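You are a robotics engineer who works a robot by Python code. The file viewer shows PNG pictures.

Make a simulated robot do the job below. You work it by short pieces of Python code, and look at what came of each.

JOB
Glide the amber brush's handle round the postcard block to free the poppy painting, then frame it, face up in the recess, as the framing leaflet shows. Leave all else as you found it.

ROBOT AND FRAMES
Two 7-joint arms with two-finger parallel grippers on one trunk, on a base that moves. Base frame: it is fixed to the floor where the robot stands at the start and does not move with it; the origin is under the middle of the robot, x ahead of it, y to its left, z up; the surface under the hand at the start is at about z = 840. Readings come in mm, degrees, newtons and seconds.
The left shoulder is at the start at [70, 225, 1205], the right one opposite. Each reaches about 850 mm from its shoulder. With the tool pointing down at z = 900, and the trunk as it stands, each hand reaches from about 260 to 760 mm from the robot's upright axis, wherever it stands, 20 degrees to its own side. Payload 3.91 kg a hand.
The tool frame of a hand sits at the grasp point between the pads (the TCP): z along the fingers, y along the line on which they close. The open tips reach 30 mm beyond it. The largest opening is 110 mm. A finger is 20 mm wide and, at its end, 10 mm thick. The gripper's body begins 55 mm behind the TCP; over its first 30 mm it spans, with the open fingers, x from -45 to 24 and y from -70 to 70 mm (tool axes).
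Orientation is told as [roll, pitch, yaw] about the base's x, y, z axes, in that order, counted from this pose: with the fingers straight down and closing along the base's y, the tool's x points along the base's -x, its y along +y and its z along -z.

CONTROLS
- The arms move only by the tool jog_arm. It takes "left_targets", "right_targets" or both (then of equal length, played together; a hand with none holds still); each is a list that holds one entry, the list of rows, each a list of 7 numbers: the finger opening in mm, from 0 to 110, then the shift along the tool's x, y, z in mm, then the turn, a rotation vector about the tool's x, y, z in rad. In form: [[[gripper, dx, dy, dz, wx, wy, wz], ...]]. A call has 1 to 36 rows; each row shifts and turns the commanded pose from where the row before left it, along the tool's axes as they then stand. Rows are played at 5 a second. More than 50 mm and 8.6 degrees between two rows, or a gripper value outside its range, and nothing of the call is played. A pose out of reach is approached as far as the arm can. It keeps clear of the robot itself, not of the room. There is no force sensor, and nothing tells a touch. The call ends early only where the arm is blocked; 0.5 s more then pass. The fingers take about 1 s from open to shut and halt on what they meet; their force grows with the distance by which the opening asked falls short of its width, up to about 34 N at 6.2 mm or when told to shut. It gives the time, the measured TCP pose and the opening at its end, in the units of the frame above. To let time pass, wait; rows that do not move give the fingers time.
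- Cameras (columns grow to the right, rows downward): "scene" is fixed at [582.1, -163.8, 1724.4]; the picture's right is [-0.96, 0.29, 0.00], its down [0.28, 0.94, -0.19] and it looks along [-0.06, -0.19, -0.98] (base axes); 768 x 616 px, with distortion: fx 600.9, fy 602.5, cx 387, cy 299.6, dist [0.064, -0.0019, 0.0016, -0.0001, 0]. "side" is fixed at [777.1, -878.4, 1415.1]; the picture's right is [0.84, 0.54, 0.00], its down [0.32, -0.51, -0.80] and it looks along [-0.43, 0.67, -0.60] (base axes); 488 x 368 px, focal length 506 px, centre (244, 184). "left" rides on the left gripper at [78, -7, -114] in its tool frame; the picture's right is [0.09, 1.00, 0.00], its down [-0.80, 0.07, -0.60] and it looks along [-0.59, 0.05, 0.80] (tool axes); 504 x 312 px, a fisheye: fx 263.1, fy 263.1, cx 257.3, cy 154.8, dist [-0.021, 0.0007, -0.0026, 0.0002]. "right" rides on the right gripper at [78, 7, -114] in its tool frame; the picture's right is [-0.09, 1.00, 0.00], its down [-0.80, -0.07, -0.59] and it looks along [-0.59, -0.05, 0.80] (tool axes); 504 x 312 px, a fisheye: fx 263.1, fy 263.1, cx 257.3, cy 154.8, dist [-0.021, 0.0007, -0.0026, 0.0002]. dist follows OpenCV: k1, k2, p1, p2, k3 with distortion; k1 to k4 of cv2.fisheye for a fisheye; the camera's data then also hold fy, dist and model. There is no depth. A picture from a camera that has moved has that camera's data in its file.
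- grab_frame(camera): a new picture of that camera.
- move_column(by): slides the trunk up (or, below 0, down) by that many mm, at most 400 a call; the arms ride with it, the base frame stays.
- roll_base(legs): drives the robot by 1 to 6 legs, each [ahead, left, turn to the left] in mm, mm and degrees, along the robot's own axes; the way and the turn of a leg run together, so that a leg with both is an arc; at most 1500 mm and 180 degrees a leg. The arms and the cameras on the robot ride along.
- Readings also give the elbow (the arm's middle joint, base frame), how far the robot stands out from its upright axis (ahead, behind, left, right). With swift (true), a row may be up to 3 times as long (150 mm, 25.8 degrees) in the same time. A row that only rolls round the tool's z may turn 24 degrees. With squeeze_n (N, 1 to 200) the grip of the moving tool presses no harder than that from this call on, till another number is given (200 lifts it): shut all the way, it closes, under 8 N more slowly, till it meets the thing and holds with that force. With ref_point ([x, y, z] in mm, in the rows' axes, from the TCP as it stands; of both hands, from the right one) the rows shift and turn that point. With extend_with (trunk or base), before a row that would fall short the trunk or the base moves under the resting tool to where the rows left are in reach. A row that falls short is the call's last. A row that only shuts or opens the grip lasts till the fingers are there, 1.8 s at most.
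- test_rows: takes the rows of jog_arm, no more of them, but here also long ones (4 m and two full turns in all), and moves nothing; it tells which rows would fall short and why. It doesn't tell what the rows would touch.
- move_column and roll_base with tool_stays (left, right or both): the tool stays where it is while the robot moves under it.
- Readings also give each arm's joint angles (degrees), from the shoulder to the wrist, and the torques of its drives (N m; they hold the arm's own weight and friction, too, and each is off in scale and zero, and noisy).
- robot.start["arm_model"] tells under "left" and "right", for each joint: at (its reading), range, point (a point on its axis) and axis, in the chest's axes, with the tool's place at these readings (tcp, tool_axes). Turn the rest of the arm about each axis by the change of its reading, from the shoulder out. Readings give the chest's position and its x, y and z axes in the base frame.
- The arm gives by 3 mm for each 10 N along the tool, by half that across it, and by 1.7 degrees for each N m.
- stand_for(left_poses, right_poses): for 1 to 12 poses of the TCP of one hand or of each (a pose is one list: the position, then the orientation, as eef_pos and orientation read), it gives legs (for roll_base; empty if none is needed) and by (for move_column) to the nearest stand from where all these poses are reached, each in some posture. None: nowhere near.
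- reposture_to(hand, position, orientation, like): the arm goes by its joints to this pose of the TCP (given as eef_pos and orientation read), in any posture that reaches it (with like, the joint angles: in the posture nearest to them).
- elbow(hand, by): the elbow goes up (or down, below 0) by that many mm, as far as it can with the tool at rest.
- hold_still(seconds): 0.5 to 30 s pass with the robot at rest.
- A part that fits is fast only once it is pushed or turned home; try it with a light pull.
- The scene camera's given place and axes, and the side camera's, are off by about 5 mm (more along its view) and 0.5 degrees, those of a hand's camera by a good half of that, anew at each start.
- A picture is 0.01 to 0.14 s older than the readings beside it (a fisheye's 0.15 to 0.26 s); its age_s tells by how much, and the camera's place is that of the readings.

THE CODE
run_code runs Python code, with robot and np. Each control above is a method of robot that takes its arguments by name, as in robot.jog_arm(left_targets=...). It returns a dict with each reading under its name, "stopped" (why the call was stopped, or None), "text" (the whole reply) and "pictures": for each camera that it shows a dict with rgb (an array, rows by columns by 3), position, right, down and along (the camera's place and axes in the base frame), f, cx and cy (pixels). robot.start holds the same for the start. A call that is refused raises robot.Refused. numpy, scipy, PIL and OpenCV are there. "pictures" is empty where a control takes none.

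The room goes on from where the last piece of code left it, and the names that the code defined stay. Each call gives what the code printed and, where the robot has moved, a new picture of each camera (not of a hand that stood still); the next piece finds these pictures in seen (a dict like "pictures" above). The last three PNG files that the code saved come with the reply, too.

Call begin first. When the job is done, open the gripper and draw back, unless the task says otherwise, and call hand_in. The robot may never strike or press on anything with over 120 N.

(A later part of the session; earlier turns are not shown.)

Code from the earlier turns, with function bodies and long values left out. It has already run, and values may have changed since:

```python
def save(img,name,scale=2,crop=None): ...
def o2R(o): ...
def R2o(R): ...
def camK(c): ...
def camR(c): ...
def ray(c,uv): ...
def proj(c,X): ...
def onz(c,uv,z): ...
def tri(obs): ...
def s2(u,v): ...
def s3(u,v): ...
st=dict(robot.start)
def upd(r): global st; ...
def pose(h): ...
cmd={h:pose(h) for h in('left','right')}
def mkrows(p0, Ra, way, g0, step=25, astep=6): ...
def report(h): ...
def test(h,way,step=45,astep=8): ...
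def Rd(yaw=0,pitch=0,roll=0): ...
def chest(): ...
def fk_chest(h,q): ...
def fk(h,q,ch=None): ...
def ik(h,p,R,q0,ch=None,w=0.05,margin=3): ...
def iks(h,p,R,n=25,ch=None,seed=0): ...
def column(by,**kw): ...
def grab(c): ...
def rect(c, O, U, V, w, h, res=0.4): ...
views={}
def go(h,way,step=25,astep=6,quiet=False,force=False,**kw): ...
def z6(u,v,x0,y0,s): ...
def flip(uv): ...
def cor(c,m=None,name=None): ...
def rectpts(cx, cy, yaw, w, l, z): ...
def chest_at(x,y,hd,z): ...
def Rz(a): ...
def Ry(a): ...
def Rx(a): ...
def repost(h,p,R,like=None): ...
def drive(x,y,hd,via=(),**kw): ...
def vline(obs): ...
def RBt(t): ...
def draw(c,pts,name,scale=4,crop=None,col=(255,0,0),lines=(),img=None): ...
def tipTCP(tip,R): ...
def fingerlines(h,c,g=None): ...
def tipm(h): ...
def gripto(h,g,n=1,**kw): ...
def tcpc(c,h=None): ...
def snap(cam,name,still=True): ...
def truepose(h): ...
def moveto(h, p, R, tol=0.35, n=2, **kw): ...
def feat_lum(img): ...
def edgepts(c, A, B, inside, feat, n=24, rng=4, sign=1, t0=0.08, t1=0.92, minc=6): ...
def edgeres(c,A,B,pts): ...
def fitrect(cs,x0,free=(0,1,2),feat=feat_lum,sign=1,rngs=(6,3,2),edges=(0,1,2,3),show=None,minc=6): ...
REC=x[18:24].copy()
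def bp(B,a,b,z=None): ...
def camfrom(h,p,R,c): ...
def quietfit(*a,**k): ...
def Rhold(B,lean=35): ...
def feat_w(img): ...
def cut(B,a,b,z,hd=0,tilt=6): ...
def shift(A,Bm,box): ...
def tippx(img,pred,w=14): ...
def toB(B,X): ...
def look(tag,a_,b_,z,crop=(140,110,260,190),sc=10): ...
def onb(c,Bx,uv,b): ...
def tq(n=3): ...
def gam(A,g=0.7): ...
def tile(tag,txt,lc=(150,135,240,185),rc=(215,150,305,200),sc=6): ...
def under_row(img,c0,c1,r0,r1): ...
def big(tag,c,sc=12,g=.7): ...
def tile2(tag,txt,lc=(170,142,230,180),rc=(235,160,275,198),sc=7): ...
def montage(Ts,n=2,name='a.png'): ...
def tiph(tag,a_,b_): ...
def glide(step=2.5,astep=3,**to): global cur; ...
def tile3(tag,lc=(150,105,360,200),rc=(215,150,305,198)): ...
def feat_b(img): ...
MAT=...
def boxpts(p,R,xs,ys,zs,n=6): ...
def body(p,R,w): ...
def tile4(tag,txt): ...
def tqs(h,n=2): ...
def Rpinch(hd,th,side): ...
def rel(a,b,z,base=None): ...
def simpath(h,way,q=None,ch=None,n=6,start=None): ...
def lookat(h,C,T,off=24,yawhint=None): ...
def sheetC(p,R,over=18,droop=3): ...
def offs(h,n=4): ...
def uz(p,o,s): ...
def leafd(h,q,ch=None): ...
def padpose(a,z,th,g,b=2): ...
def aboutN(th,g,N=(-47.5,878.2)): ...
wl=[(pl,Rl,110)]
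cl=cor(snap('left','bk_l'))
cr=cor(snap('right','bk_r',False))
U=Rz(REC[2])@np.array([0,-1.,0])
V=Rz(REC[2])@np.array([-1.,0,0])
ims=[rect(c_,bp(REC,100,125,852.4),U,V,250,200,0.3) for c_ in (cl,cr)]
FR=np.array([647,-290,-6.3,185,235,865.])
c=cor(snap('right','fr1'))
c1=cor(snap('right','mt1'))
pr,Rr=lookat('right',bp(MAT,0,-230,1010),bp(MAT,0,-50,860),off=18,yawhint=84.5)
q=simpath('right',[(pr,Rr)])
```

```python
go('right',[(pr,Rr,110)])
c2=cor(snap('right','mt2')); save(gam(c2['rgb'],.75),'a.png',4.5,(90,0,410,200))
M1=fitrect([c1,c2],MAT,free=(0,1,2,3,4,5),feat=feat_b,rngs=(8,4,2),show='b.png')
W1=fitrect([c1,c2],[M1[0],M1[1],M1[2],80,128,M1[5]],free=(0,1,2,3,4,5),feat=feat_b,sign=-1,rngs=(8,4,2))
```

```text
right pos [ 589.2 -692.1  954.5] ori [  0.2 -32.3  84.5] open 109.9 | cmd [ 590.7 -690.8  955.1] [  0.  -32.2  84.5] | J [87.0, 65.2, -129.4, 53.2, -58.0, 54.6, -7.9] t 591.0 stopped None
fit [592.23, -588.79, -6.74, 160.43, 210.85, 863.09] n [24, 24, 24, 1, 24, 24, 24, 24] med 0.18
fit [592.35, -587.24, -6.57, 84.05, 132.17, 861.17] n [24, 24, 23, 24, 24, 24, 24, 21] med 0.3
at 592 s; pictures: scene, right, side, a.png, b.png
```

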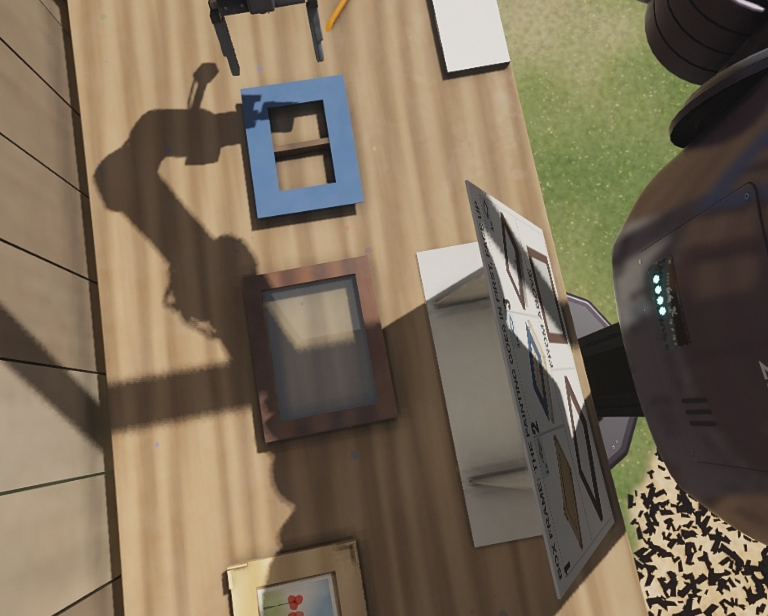

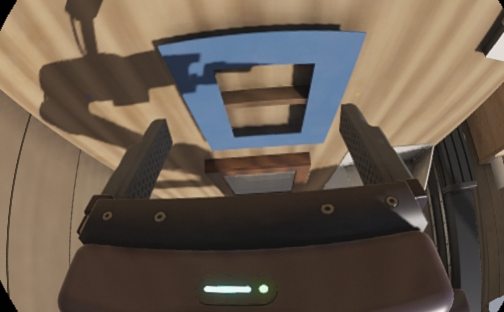

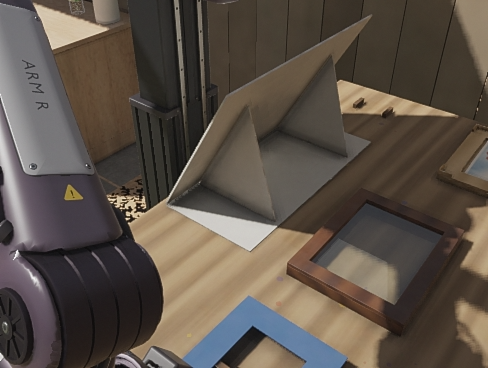

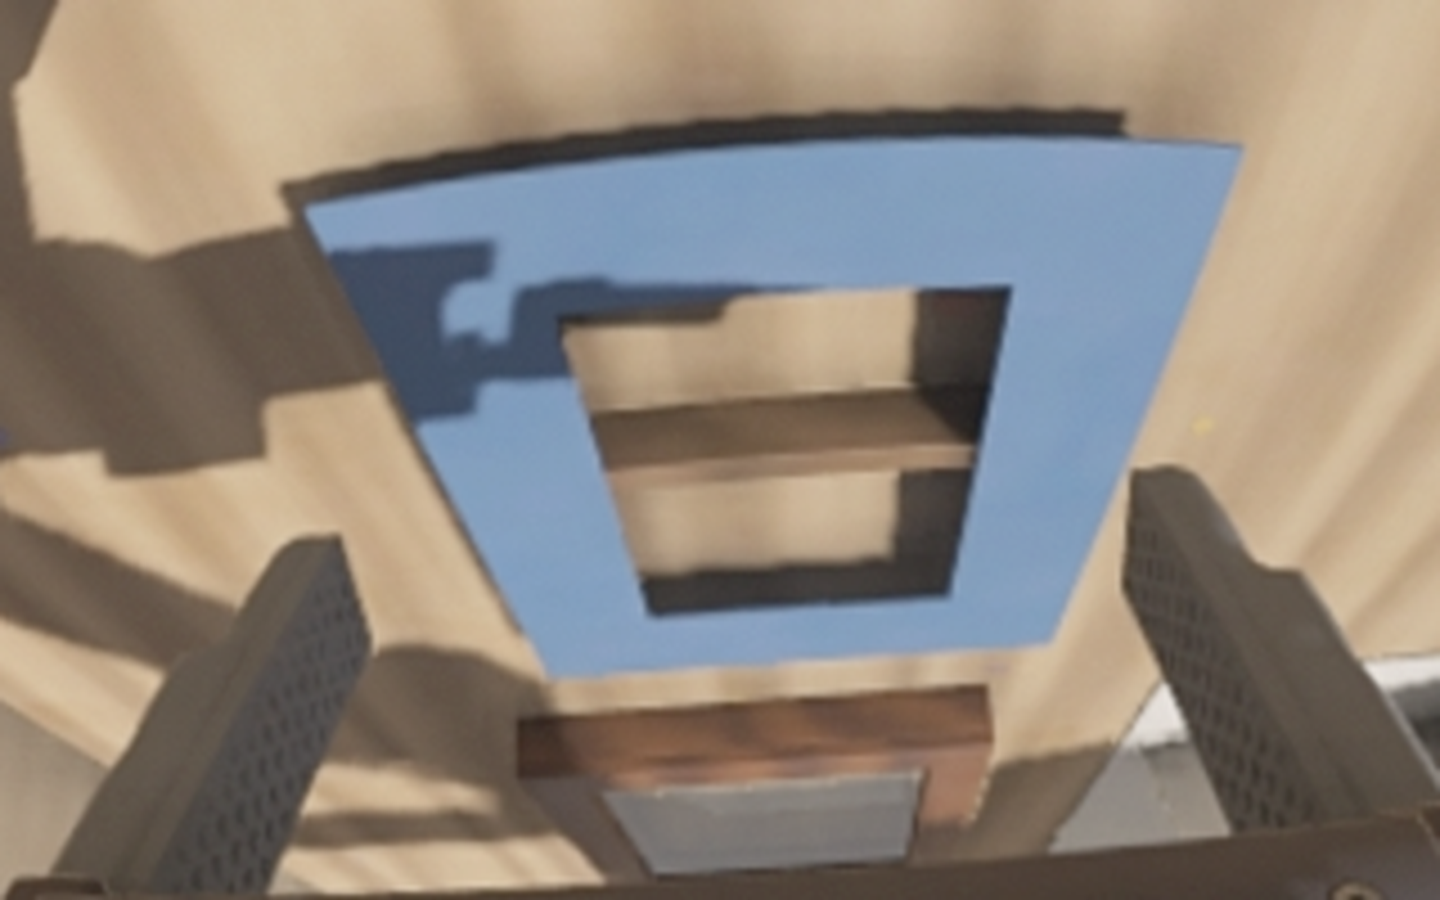

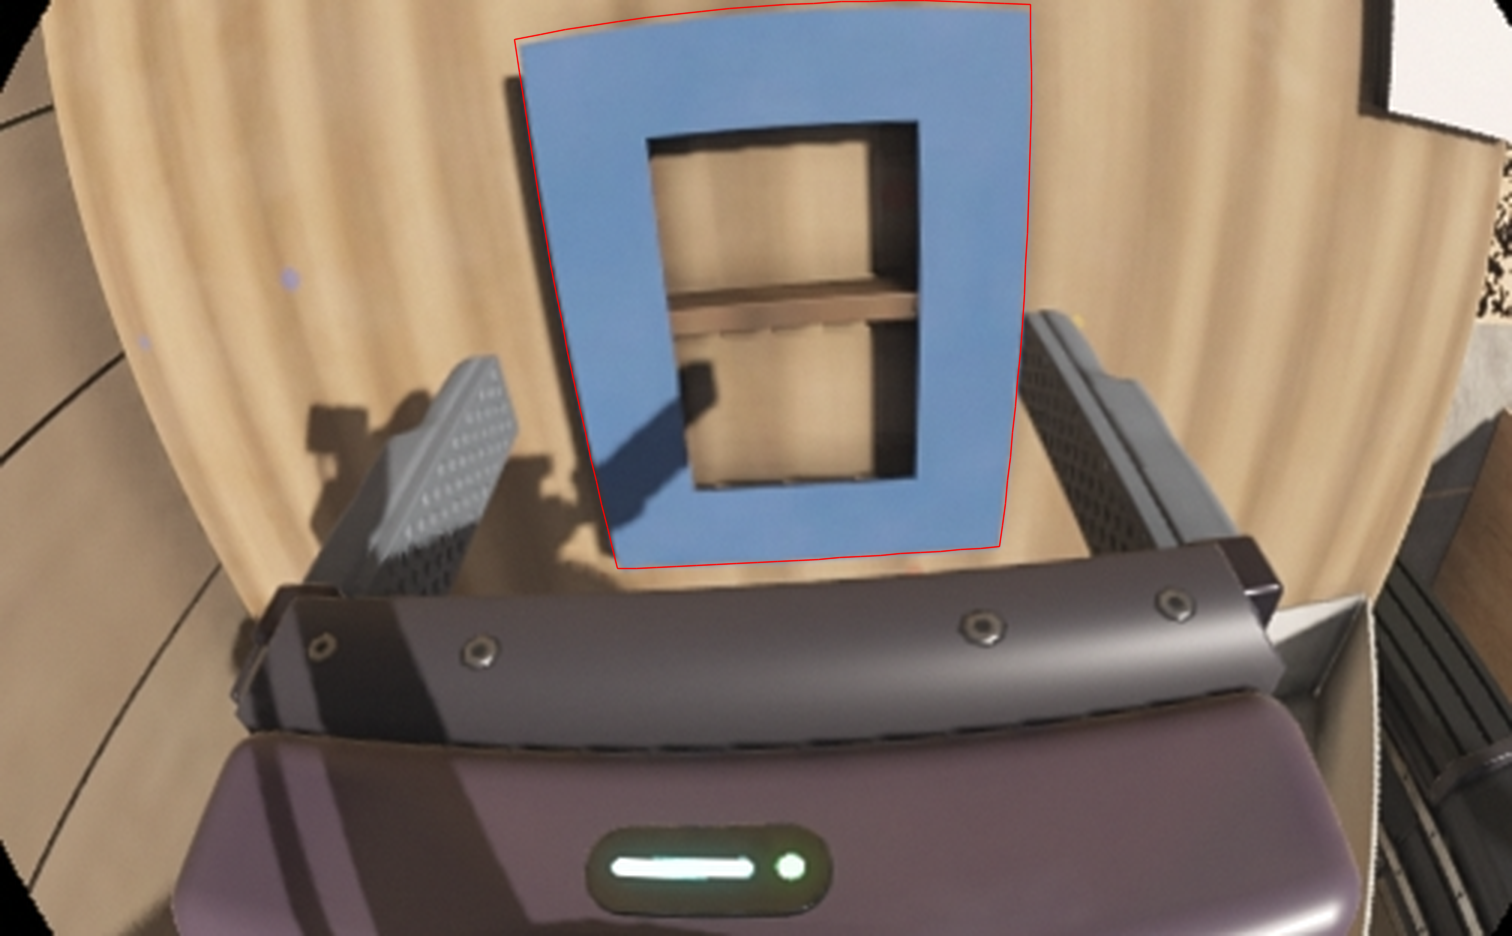

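```python
M1=fitrect([c1,c2],[592.3,-587.5,-6.6,162,212,861.3],free=(0,1,2,3,4),feat=feat_b,rngs=(4,2))
MAT=np.array([592.3,-587.5,-6.65,162,212,861.3])
RM=Rd(MAT[2]+180)
way=[(bp(MAT,0,-60,990),Rd(MAT[2]+120),0),(bp(MAT,55,0,930),RM,0)]
q=simpath('right',way); test('right',way)
go('right',way)
go('right',[(tipTCP(bp(MAT,55,0,868),RM),RM,0)],step=8)
def touch(h,dz=0.5,n=16,thr=0.6,j=None,quiet=False):
    out=[]
    for i in range(n):
        p,R=cmd[h]; go(h,[(p-[0,0,dz],R)],quiet=True,force=True)
        t=np.array(tqs(h,2)); out.append(t)
        if not quiet: print(round((cmd[h][0]+30*R[:,2])[2],2),round(tipm(h)[2],1),t[:5].tolist())
        if i>=3:
            base=np.median(out[1:-1],0) if i<6 else np.median(out[-6:-2],0)
            if np.linalg.norm((t-base)[:4])>thr: print('touch at cmd tip z',round((cmd[h][0]+30*R[:,2])[2],2),np.round(t-base,2)); return True
    return False
touch('right',0.6,16,0.8)
```

```text
fit [592.39, -587.08, -6.65, 162.09, 210.84, 861.3] n [24, 24, 24, 12, 24, 24, 24, 24] med 0.31
[ 585. -647.  990.] [ 107.   77. -130.   92.  -66.    3.  -15.] 0.0 elbow [ 322. -656. 1367.]
[ 647. -594.  930.] [  99.   57. -137.   84.  -51.    9.  -62.] 0.0 elbow [ 419. -622. 1367.]
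14 every row is in reach
right pos [ 647.8 -594.9  930.8] ori [  0.    0.2 173.1] open 0.0 | cmd [ 646.9 -593.9  930. ] [  0.    0.  173.4] | J [91.8, 60.4, -124.6, 83.5, -56.9, 4.3, -65.3] t 595.7 stopped None
right pos [ 648.7 -594.4  899. ] ori [  0.   -0.2 173.2] open 0.0 | cmd [ 646.9 -593.9  898. ] [  0.    0.  173.3] | J [86.9, 57.8, -124.7, 79.6, -52.7, 4.6, -65.6] t 596.9 stopped None
867.4 869.0 [14.24, 0.92, 7.06, -3.31, 0.16]
866.8 868.3 [14.34, 0.95, 7.26, -3.16, 0.2]
866.2 867.5 [14.24, 0.99, 7.1, -3.2, 0.16]
865.6 867.5 [14.35, 1.07, 7.08, -3.2, 0.19]
865.0 866.0 [14.36, 1.08, 7.06, -3.08, 0.2]
864.4 865.5 [14.32, 1.1, 7.06, -3.22, 0.16]
863.8 864.5 [14.48, 1.16, 7.03, -3.24, 0.18]
863.2 863.2 [14.62, 1.2, 7.02, -3.04, 0.17]
862.6 863.1 [14.33, 1.07, 7.02, -3.2, 0.18]
862.0 862.8 [14.26, 1.34, 6.95, -3.31, 0.16]
861.4 862.2 [14.5, 1.23, 6.96, -3.33, 0.18]
860.8 862.2 [14.34, 1.0, 7.14, -3.22, 0.17]
860.2 862.1 [13.73, 0.78, 6.62, -2.87, 0.3]
touch at cmd tip z 860.2 [-0.7 -0.4 -0.4  0.4  0.1  0.1  0. ]
at 616 s; pictures: scene, right, side
```

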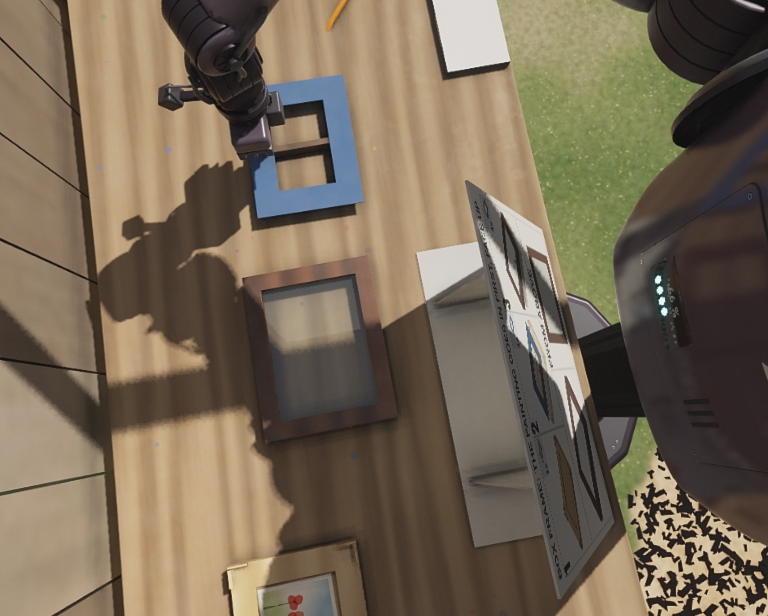

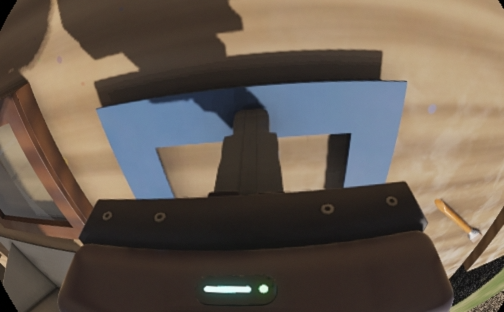

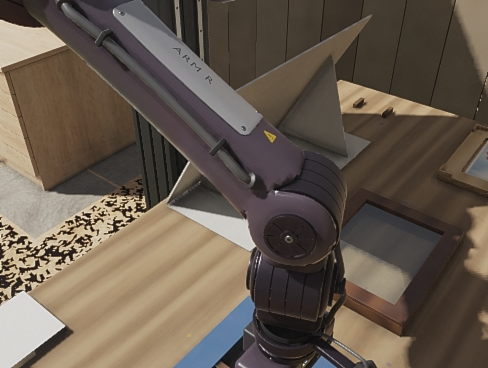

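```python
ZM=860.8
go('right',[(tipTCP(bp(MAT,55,0,880),RM),RM,0,6),(tipTCP(bp(MAT,-1,-86,880),RM),RM,54,20),(tipTCP(bp(MAT,-1,-86,866),RM),RM,54,5)])
c=cor(snap('right','mt3')); save(gam(c['rgb'],.75),'a.png',4,(60,0,400,200))
print(fitrect([c],MAT,free=(0,1,2),feat=feat_b,rngs=(4,2),edges=(0,1,2,3)), tipm('right'),toB(MAT,tipm('right')))
```

```text
right pos [ 580.1 -673.3  895.9] ori [  0.   -0.3 173.2] open 53.9 | cmd [ 581.3 -672.8  896. ] [  0.    0.  173.3] | J [82.7, 71.0, -121.0, 79.1, -52.1, 4.3, -79.3] t 618.4 stopped None
fit [593.95, -584.58, -6.98, 162.0, 212.0, 861.3] n [2, 24, 18, 16] med 0.27
[ 594.  -584.6   -7.   162.   212.   861.3] [ 580.2 -673.3  866.2] [[ -2.1 -86.6 866.2]]
at 619 s; pictures: scene, right, side, a.png
```

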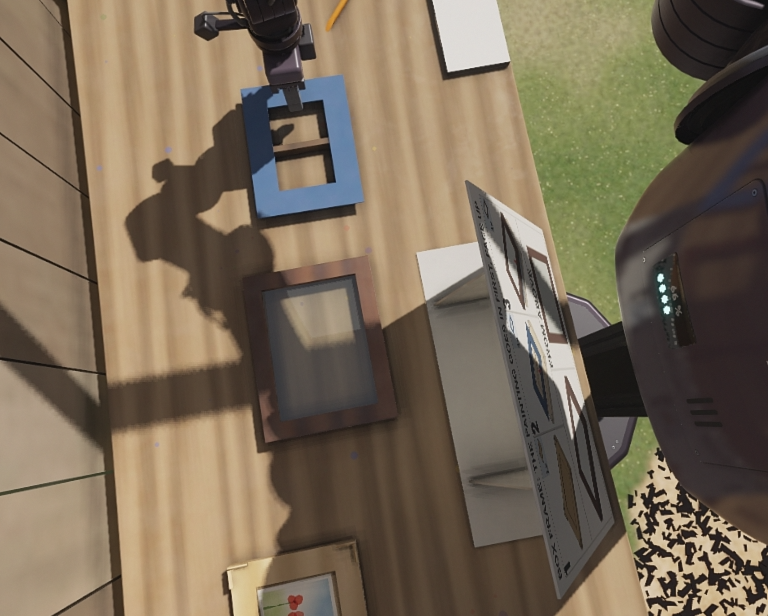

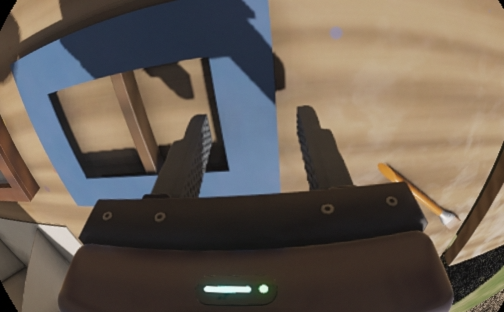

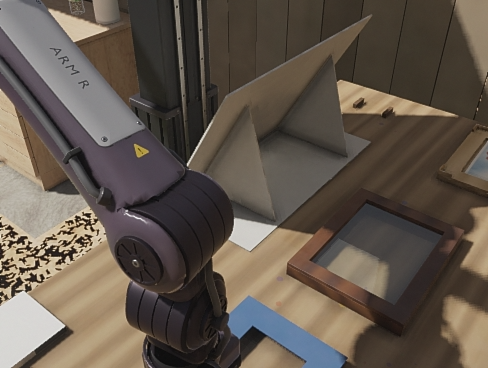

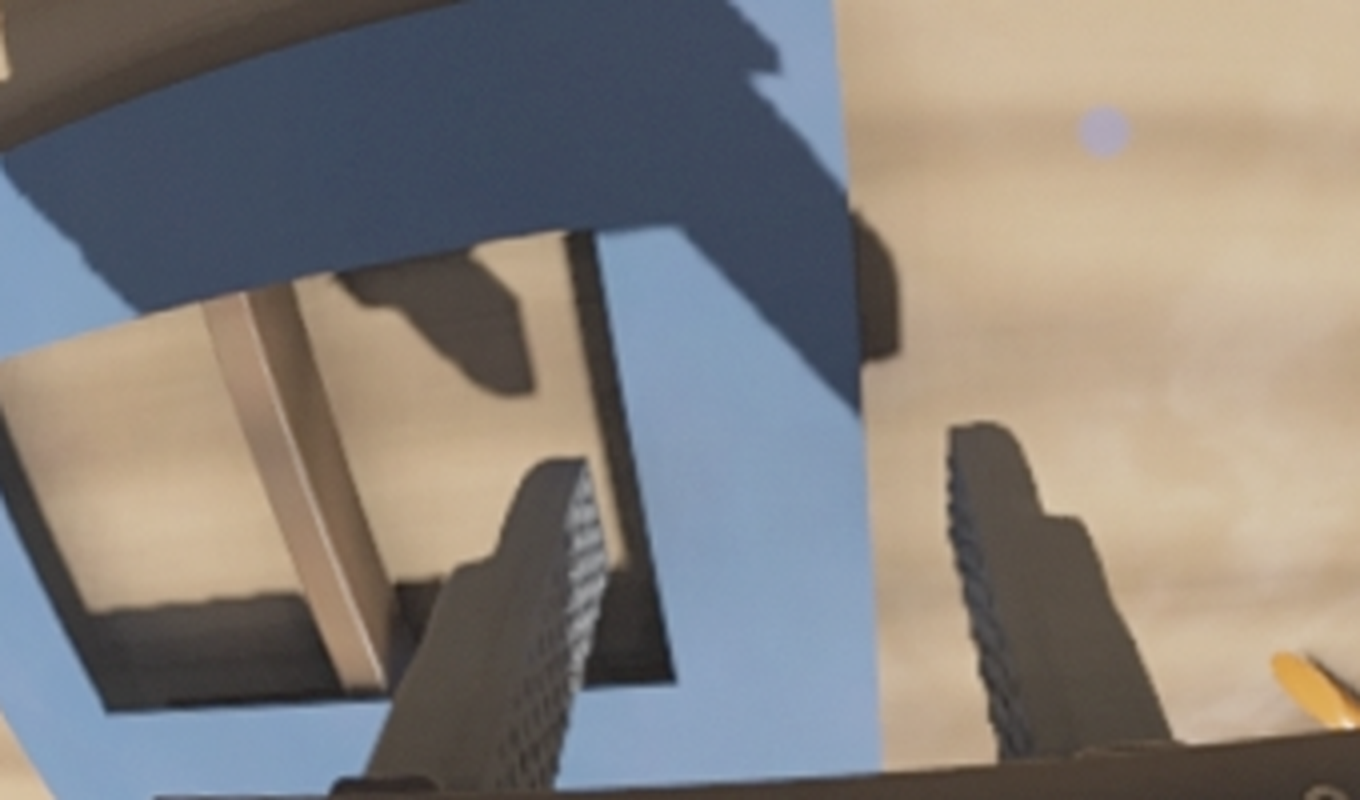

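```python
go('right',[(tipTCP(bp(MAT,0,-83.4,864),RM),RM,54,3),(tipTCP(bp(MAT,0,-83.4,857),RM),RM,50,2)])
print(tqs('right'))
c=cor(snap('right','mt4')); a=gam(c['rgb'],.75)[60:200,170:340]
r=upd(robot.jog_arm(right_targets=[[[46.,0,0,0,0,0,0]]],squeeze_n=14)); 
gripto('right',0,1,squeeze_n=14)
print(tqs('right'),st['right_opening'])
c=cor(snap('right','mt5')); b=gam(c['rgb'],.75)[60:200,170:340]
save(np.hstack([a,b]),'a.png',4.5)
```

```text
right pos [ 583.2 -672.   886.9] ori [ -0.2  -0.3 173.2] open 49.8 | cmd [ 582.6 -670.3  887. ] [  0.    0.  173.3] | J [81.1, 69.4, -121.0, 77.7, -50.8, 4.8, -78.7] t 620.7 stopped None
[11.67, 2.64, 6.94, -3.28, 0.16, 0.04, -0.02]
right opening 36.2
[11.64, 2.76, 6.98, -3.12, 0.14, 0.04, -0.02] 36.1
at 626 s; pictures: scene, right, side, a.png
```

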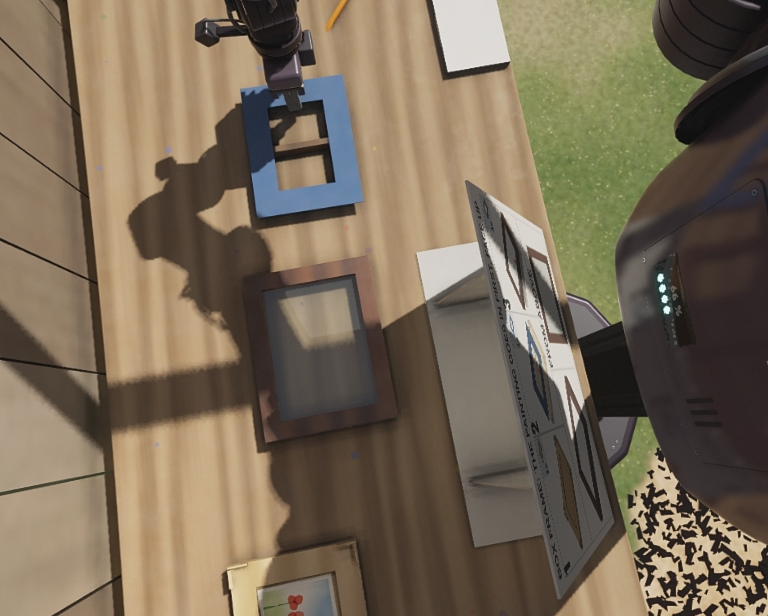

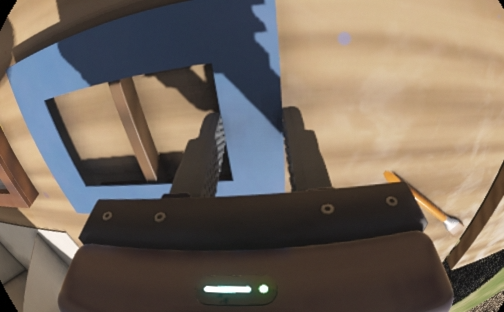

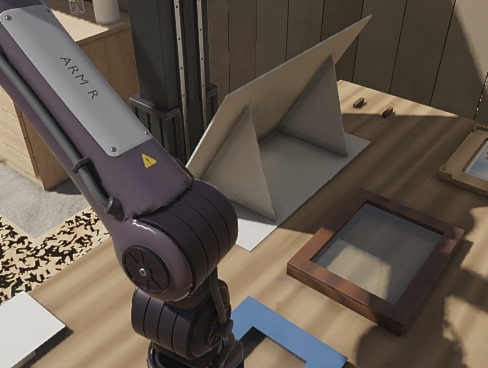

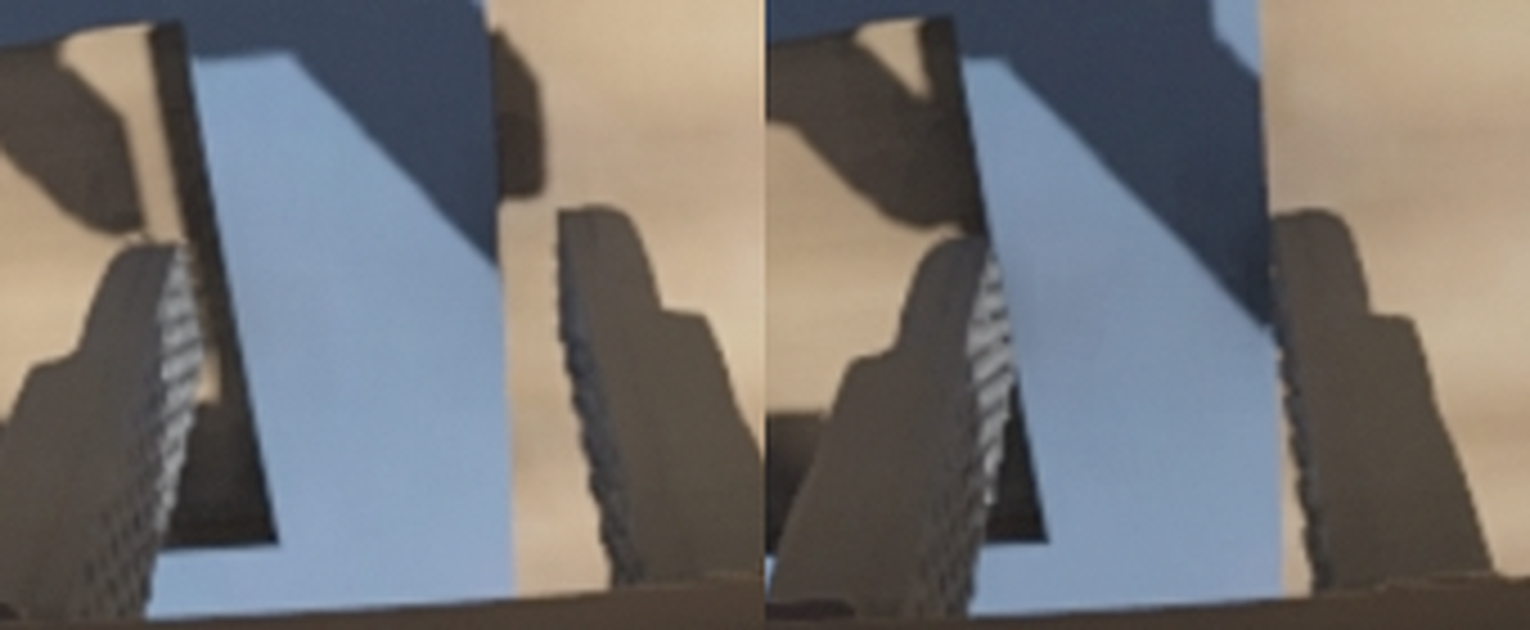

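```python
p,R=cmd['right']
go('right',[(p+[0,0,8],R,0,1.5)])
c6=cor(snap('right','mt6')); upd(robot.hold_still(seconds=4)); c7=cor(snap('right','mt7'))
def blue(c): 
    x=c['rgb'].astype(float); return (x[...,2]-x[...,0])/(x.sum(2)+30)>0.08
im=np.dstack([blue(views[k]) for k in('mt5','mt6','mt7')]).astype(np.uint8)*255
save(im,'a.png',3,(0,0,330,230))
c=snap('side','x',False); save(c['rgb'],'b.png',5,(150,260,380,368)); print(st['right_opening'])
```

```text
right pos [ 582.2 -671.6  895.2] ori [ -0.3  -0.3 173. ] open 36.1 | cmd [ 582.6 -670.3  895. ] [  0.    0.  173.3] | J [82.1, 70.5, -120.6, 78.9, -52.1, 4.3, -78.9] t 627.3 stopped None
36.1
at 632 s; pictures: scene, right, side, a.png, b.png
```

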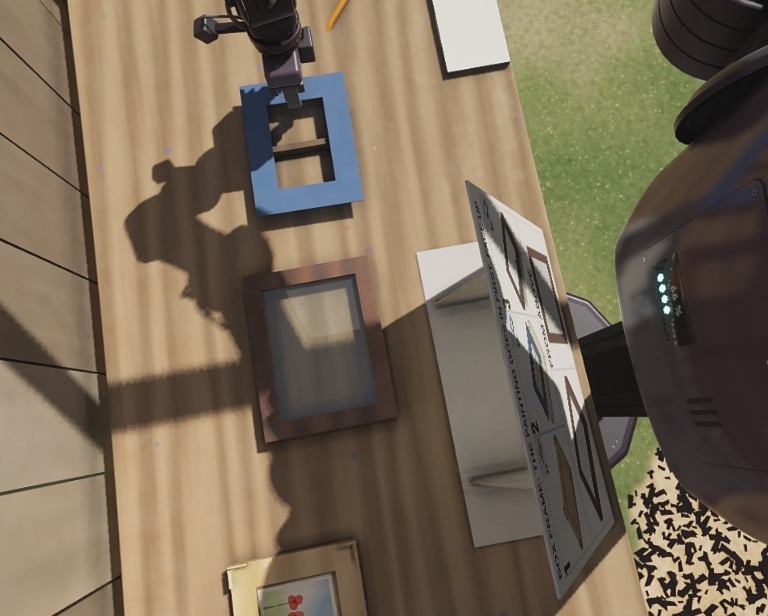

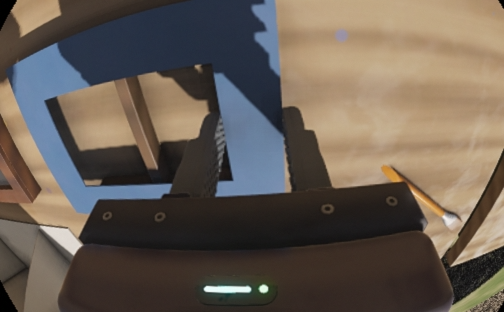

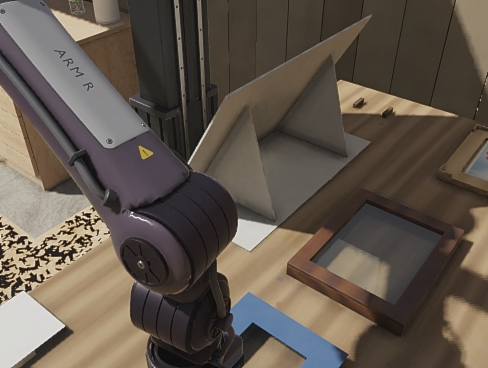

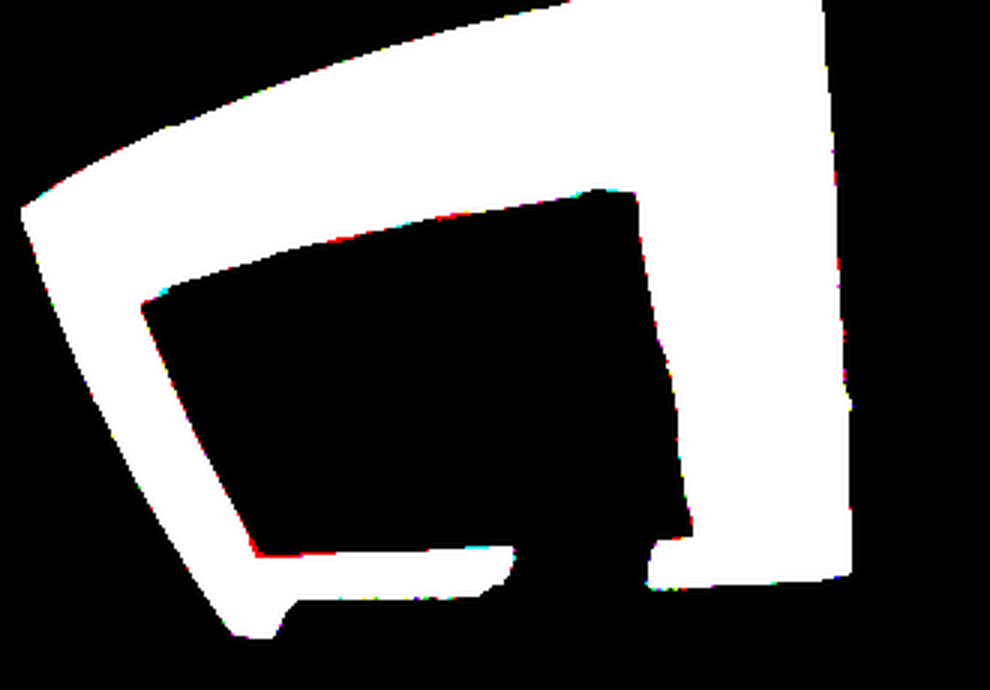

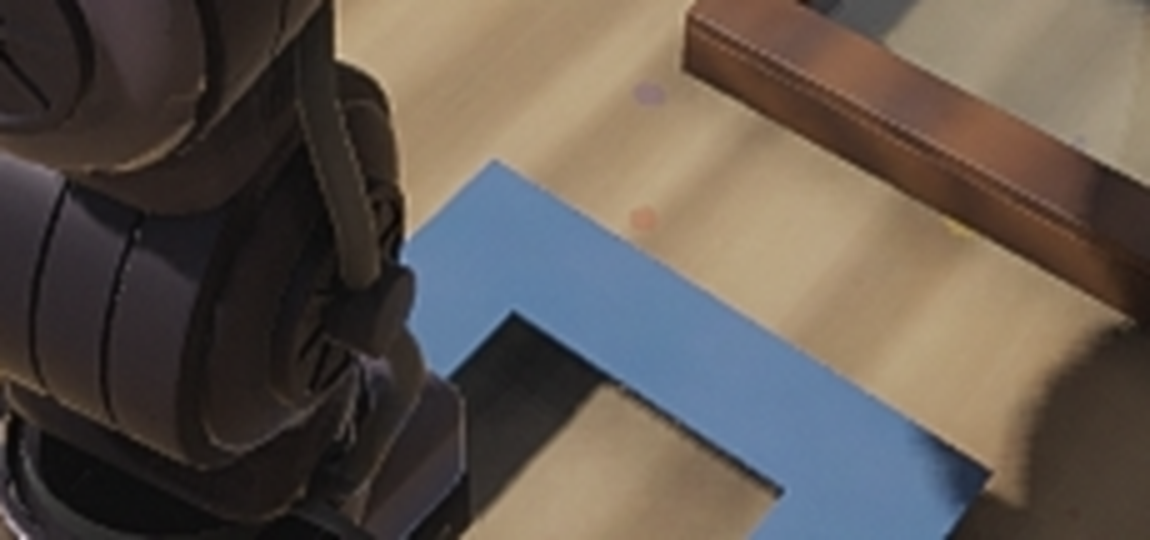

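```python
RM2=Rd(REC[2]+180)
pl,Rl=lookat('left',bp(REC,0,185,1085),bp(REC,0,60,852),off=17,yawhint=-95.3)
print(np.round(pl),np.round(pl+30*Rl[:,2]),np.round(R2o(Rl)))
simpath('left',[(pl,Rl)])
go('left',[(pl,Rl,110)])
cl0=cor(snap('left','bk_l2')); save(gam(cl0['rgb'],.8),'a.png',5,(120,0,400,190))
p,R=cmd['right']
way=[(np.r_[p[:2],935],R,0,8),(np.array([690,-400,935]),RM2,0,20),(tipTCP(bp(REC,0,-84,905),RM2),RM2,0,20)]
q=simpath('right',way); print(leafd('right',q)); test('right',[w[:3] for w in way])
```

```text
[778. 169. 988.] [778. 163. 959.] [ -0. -11. -95.]
[778. 169. 988.] [  87.   57. -107.   77.  -66.   13.   23.] 0.0 elbow [ 526.  308. 1344.]
left pos [778.2 168.3 987.8] ori [ -0.1 -11.1 -95. ] open 109.7 | cmd [778.3 169.3 988.3] [ -0.  -11.2 -95.3] | J [89.4, 57.6, -110.6, 79.0, -64.6, 13.6, 24.1] t 634.0 stopped None
[ 583. -670.  935.] [  89.   74. -122.   83.  -58.    4.  -80.] 0.0 elbow [ 339. -652. 1349.]
[ 690 -400  935] [  84.   39. -113.   87.  -63.   -3.  -43.] 0.0 elbow [ 492. -561. 1329.]
[756.   0. 935.] [ 53. -20. -51.  34. -69. -58. -65.] 45.1 elbow [ 512. -268. 1205.]
(119, [512.0, -268.0, 1205.0])
18 right hand would fall short: row 17, 18 (row 17: the arm would meet the robot's body; short by 39.0 mm and 0.0 degrees; no clear posture reaches the last pose from here; it does with the base 71.0 mm ahead and 71.0 to the left; it does with the tool turned by [30.0, -3.0, 0.0] degrees about the base axes; with extend_with the robot looks for a place from which the rows are in reach)
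at 635 s; pictures: scene, left, side, a.png
```

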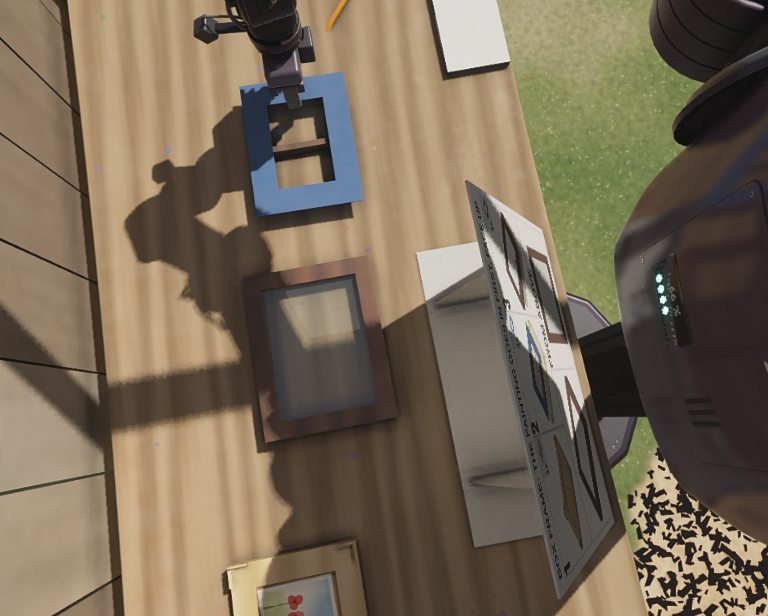

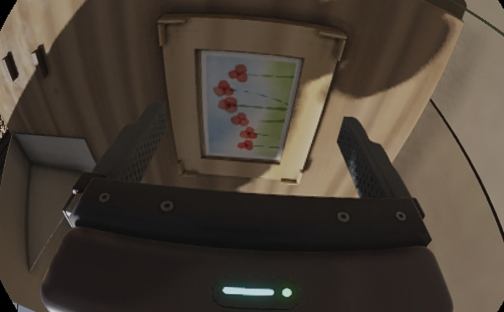

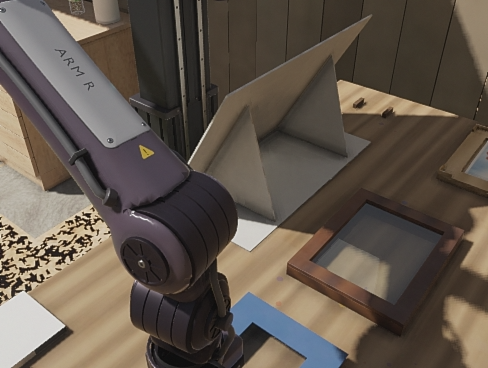

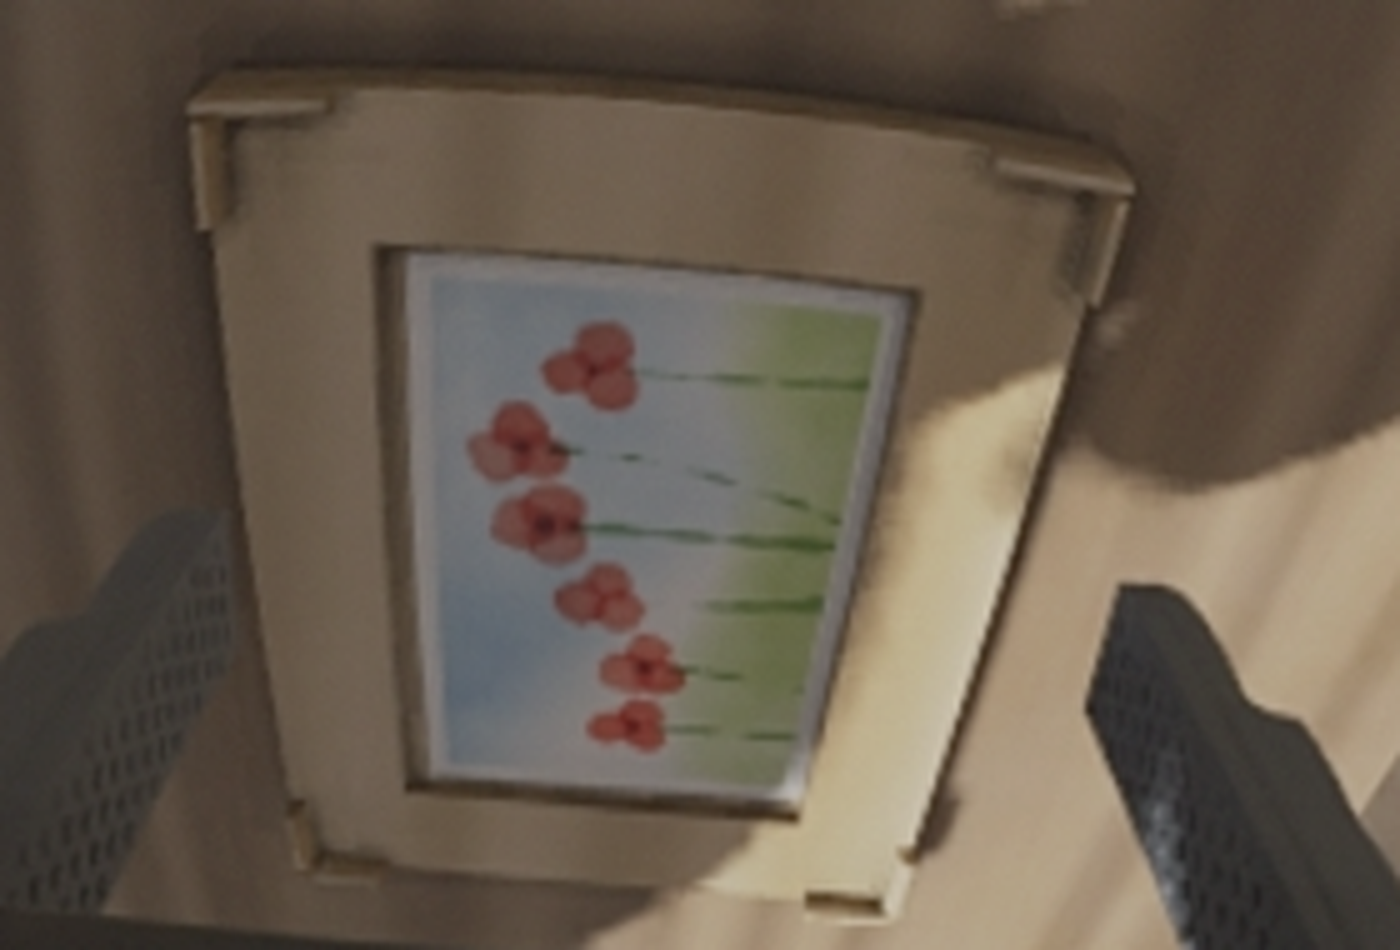

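```python
p,R=cmd['right']
go('right',[(np.r_[p[:2],945],R,0,8),(np.array([600,-600,945]),R,0,15)])
for hd in (10,15,20):
    ch=chest_at(226,-126,hd,1352)
    q,e=ik('right',tipTCP(bp(REC,0,-84,852),RM2),RM2,[80,10,-110,60,-60,0,-30],ch); q2,e2=ik('left',pl,Rl,st['left_joint angles'],ch)
    print(hd,np.round(q),round(e,1),leafd('right',q,ch),np.round(q2),round(e2,1))
```

```text
right pos [ 600.5 -600.3  945.8] ori [ -0.3  -0.3 173. ] open 36.1 | cmd [ 600. -600.  945.] [  0.    0.  173.3] | J [89.0, 71.5, -117.2, 92.8, -61.9, -1.5, -68.5] t 637.7 stopped None
10 [  73.  -15. -115.   30.  -65.    9.  -25.] 0.1 (192, [521.0, -235.0, 1285.0]) [  89.   25. -113.   56.  -66.   23.   19.] 0.1
15 [  74.   -3. -110.   43.  -65.    3.  -21.] 0.0 (205, [511.0, -266.0, 1301.0]) [  89.   14. -117.   47.  -65.   28.   18.] 0.1
20 [  75.    7. -108.   53.  -65.   -0.  -16.] 0.0 (214, [505.0, -278.0, 1312.0]) [  90.    2. -128.   39.  -60.   39.   20.] 0.2
at 638 s; pictures: scene, right, side
```

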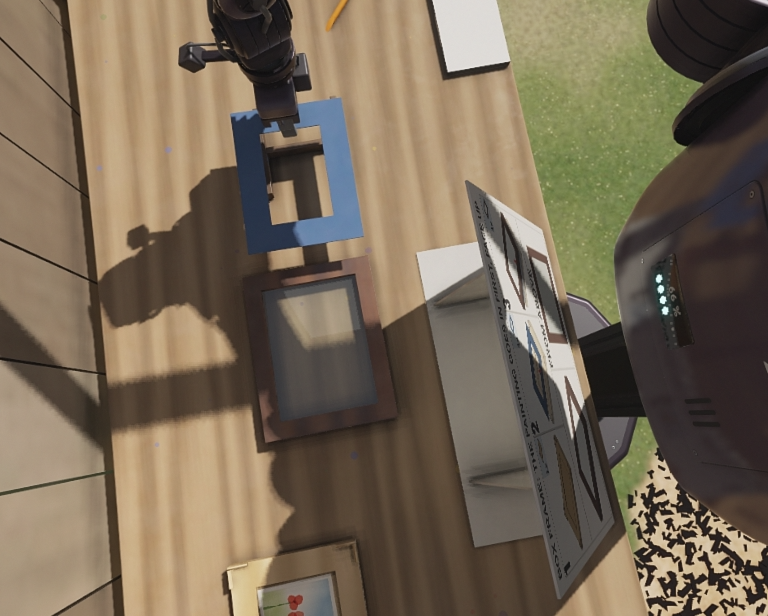

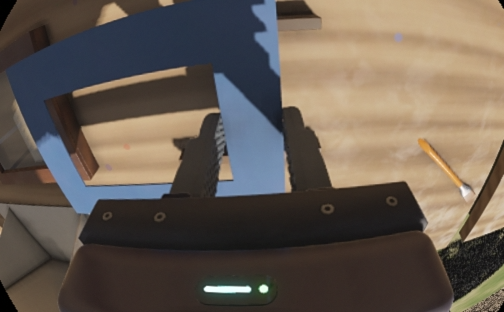

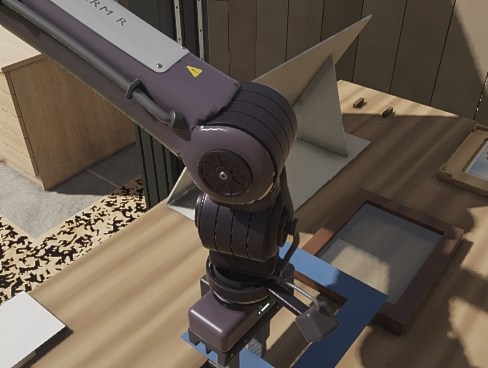

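```python
x,y,hd=st['robot x, y, heading']
drive(x,y,16)
print(cmd['left'][0],cmd['right'][0],st['right_opening'])
go('left',[(pl,Rl,110)])
p,R=cmd['right']
way=[(np.array([750,-250,945]),RM2,0,18),(tipTCP(bp(REC,0,-84,905),RM2),RM2,0,18)]
q=simpath('right',way); print(leafd('right',q)); 
go('right',way,astep=3)
cr=cor(snap('right','mt8')); cl=cor(snap('left','mt8l',False))
save(gam(cl['rgb'],.8),'a.png',5,(120,0,400,200)); save(gam(cr['rgb'],.8),'b.png',4,(0,0,340,230))
```

```text
base [225.2, -130.1, 16.3] stopped None chest [229.9, -126.6, 1358.7]
[622.2 357.7 985.8] [ 751.4 -421.5  947.5] 36.1
left pos [777.3 168.5 989.3] ori [  0.2 -11.  -95.1] open 109.7 | cmd [778.3 169.3 988.3] [ -0.  -11.2 -95.3] | J [87.0, 13.9, -112.0, 46.0, -68.0, 23.9, 14.7] t 642.3 stopped None
[ 750 -250  945] [  84.   49. -110.   93.  -65.   -5.  -25.] 0.0 elbow [ 617. -472. 1330.]
[756.   0. 935.] [  80.    3. -107.   55.  -70.    1.  -15.] 0.0 elbow [ 639. -241. 1299.]
(230, [499.0, -287.0, 1331.0])
right pos [755.8  -0.9 935.8] ori [ -0.3   0.2 174.4] open 36.1 | cmd [755.5   0.3 935. ] [  0.    0.  174.7] | J [78.7, 4.4, -105.1, 56.1, -70.0, -1.0, -15.3] t 648.1 stopped None
at 649 s; pictures: scene, right, side, a.png, b.png
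```

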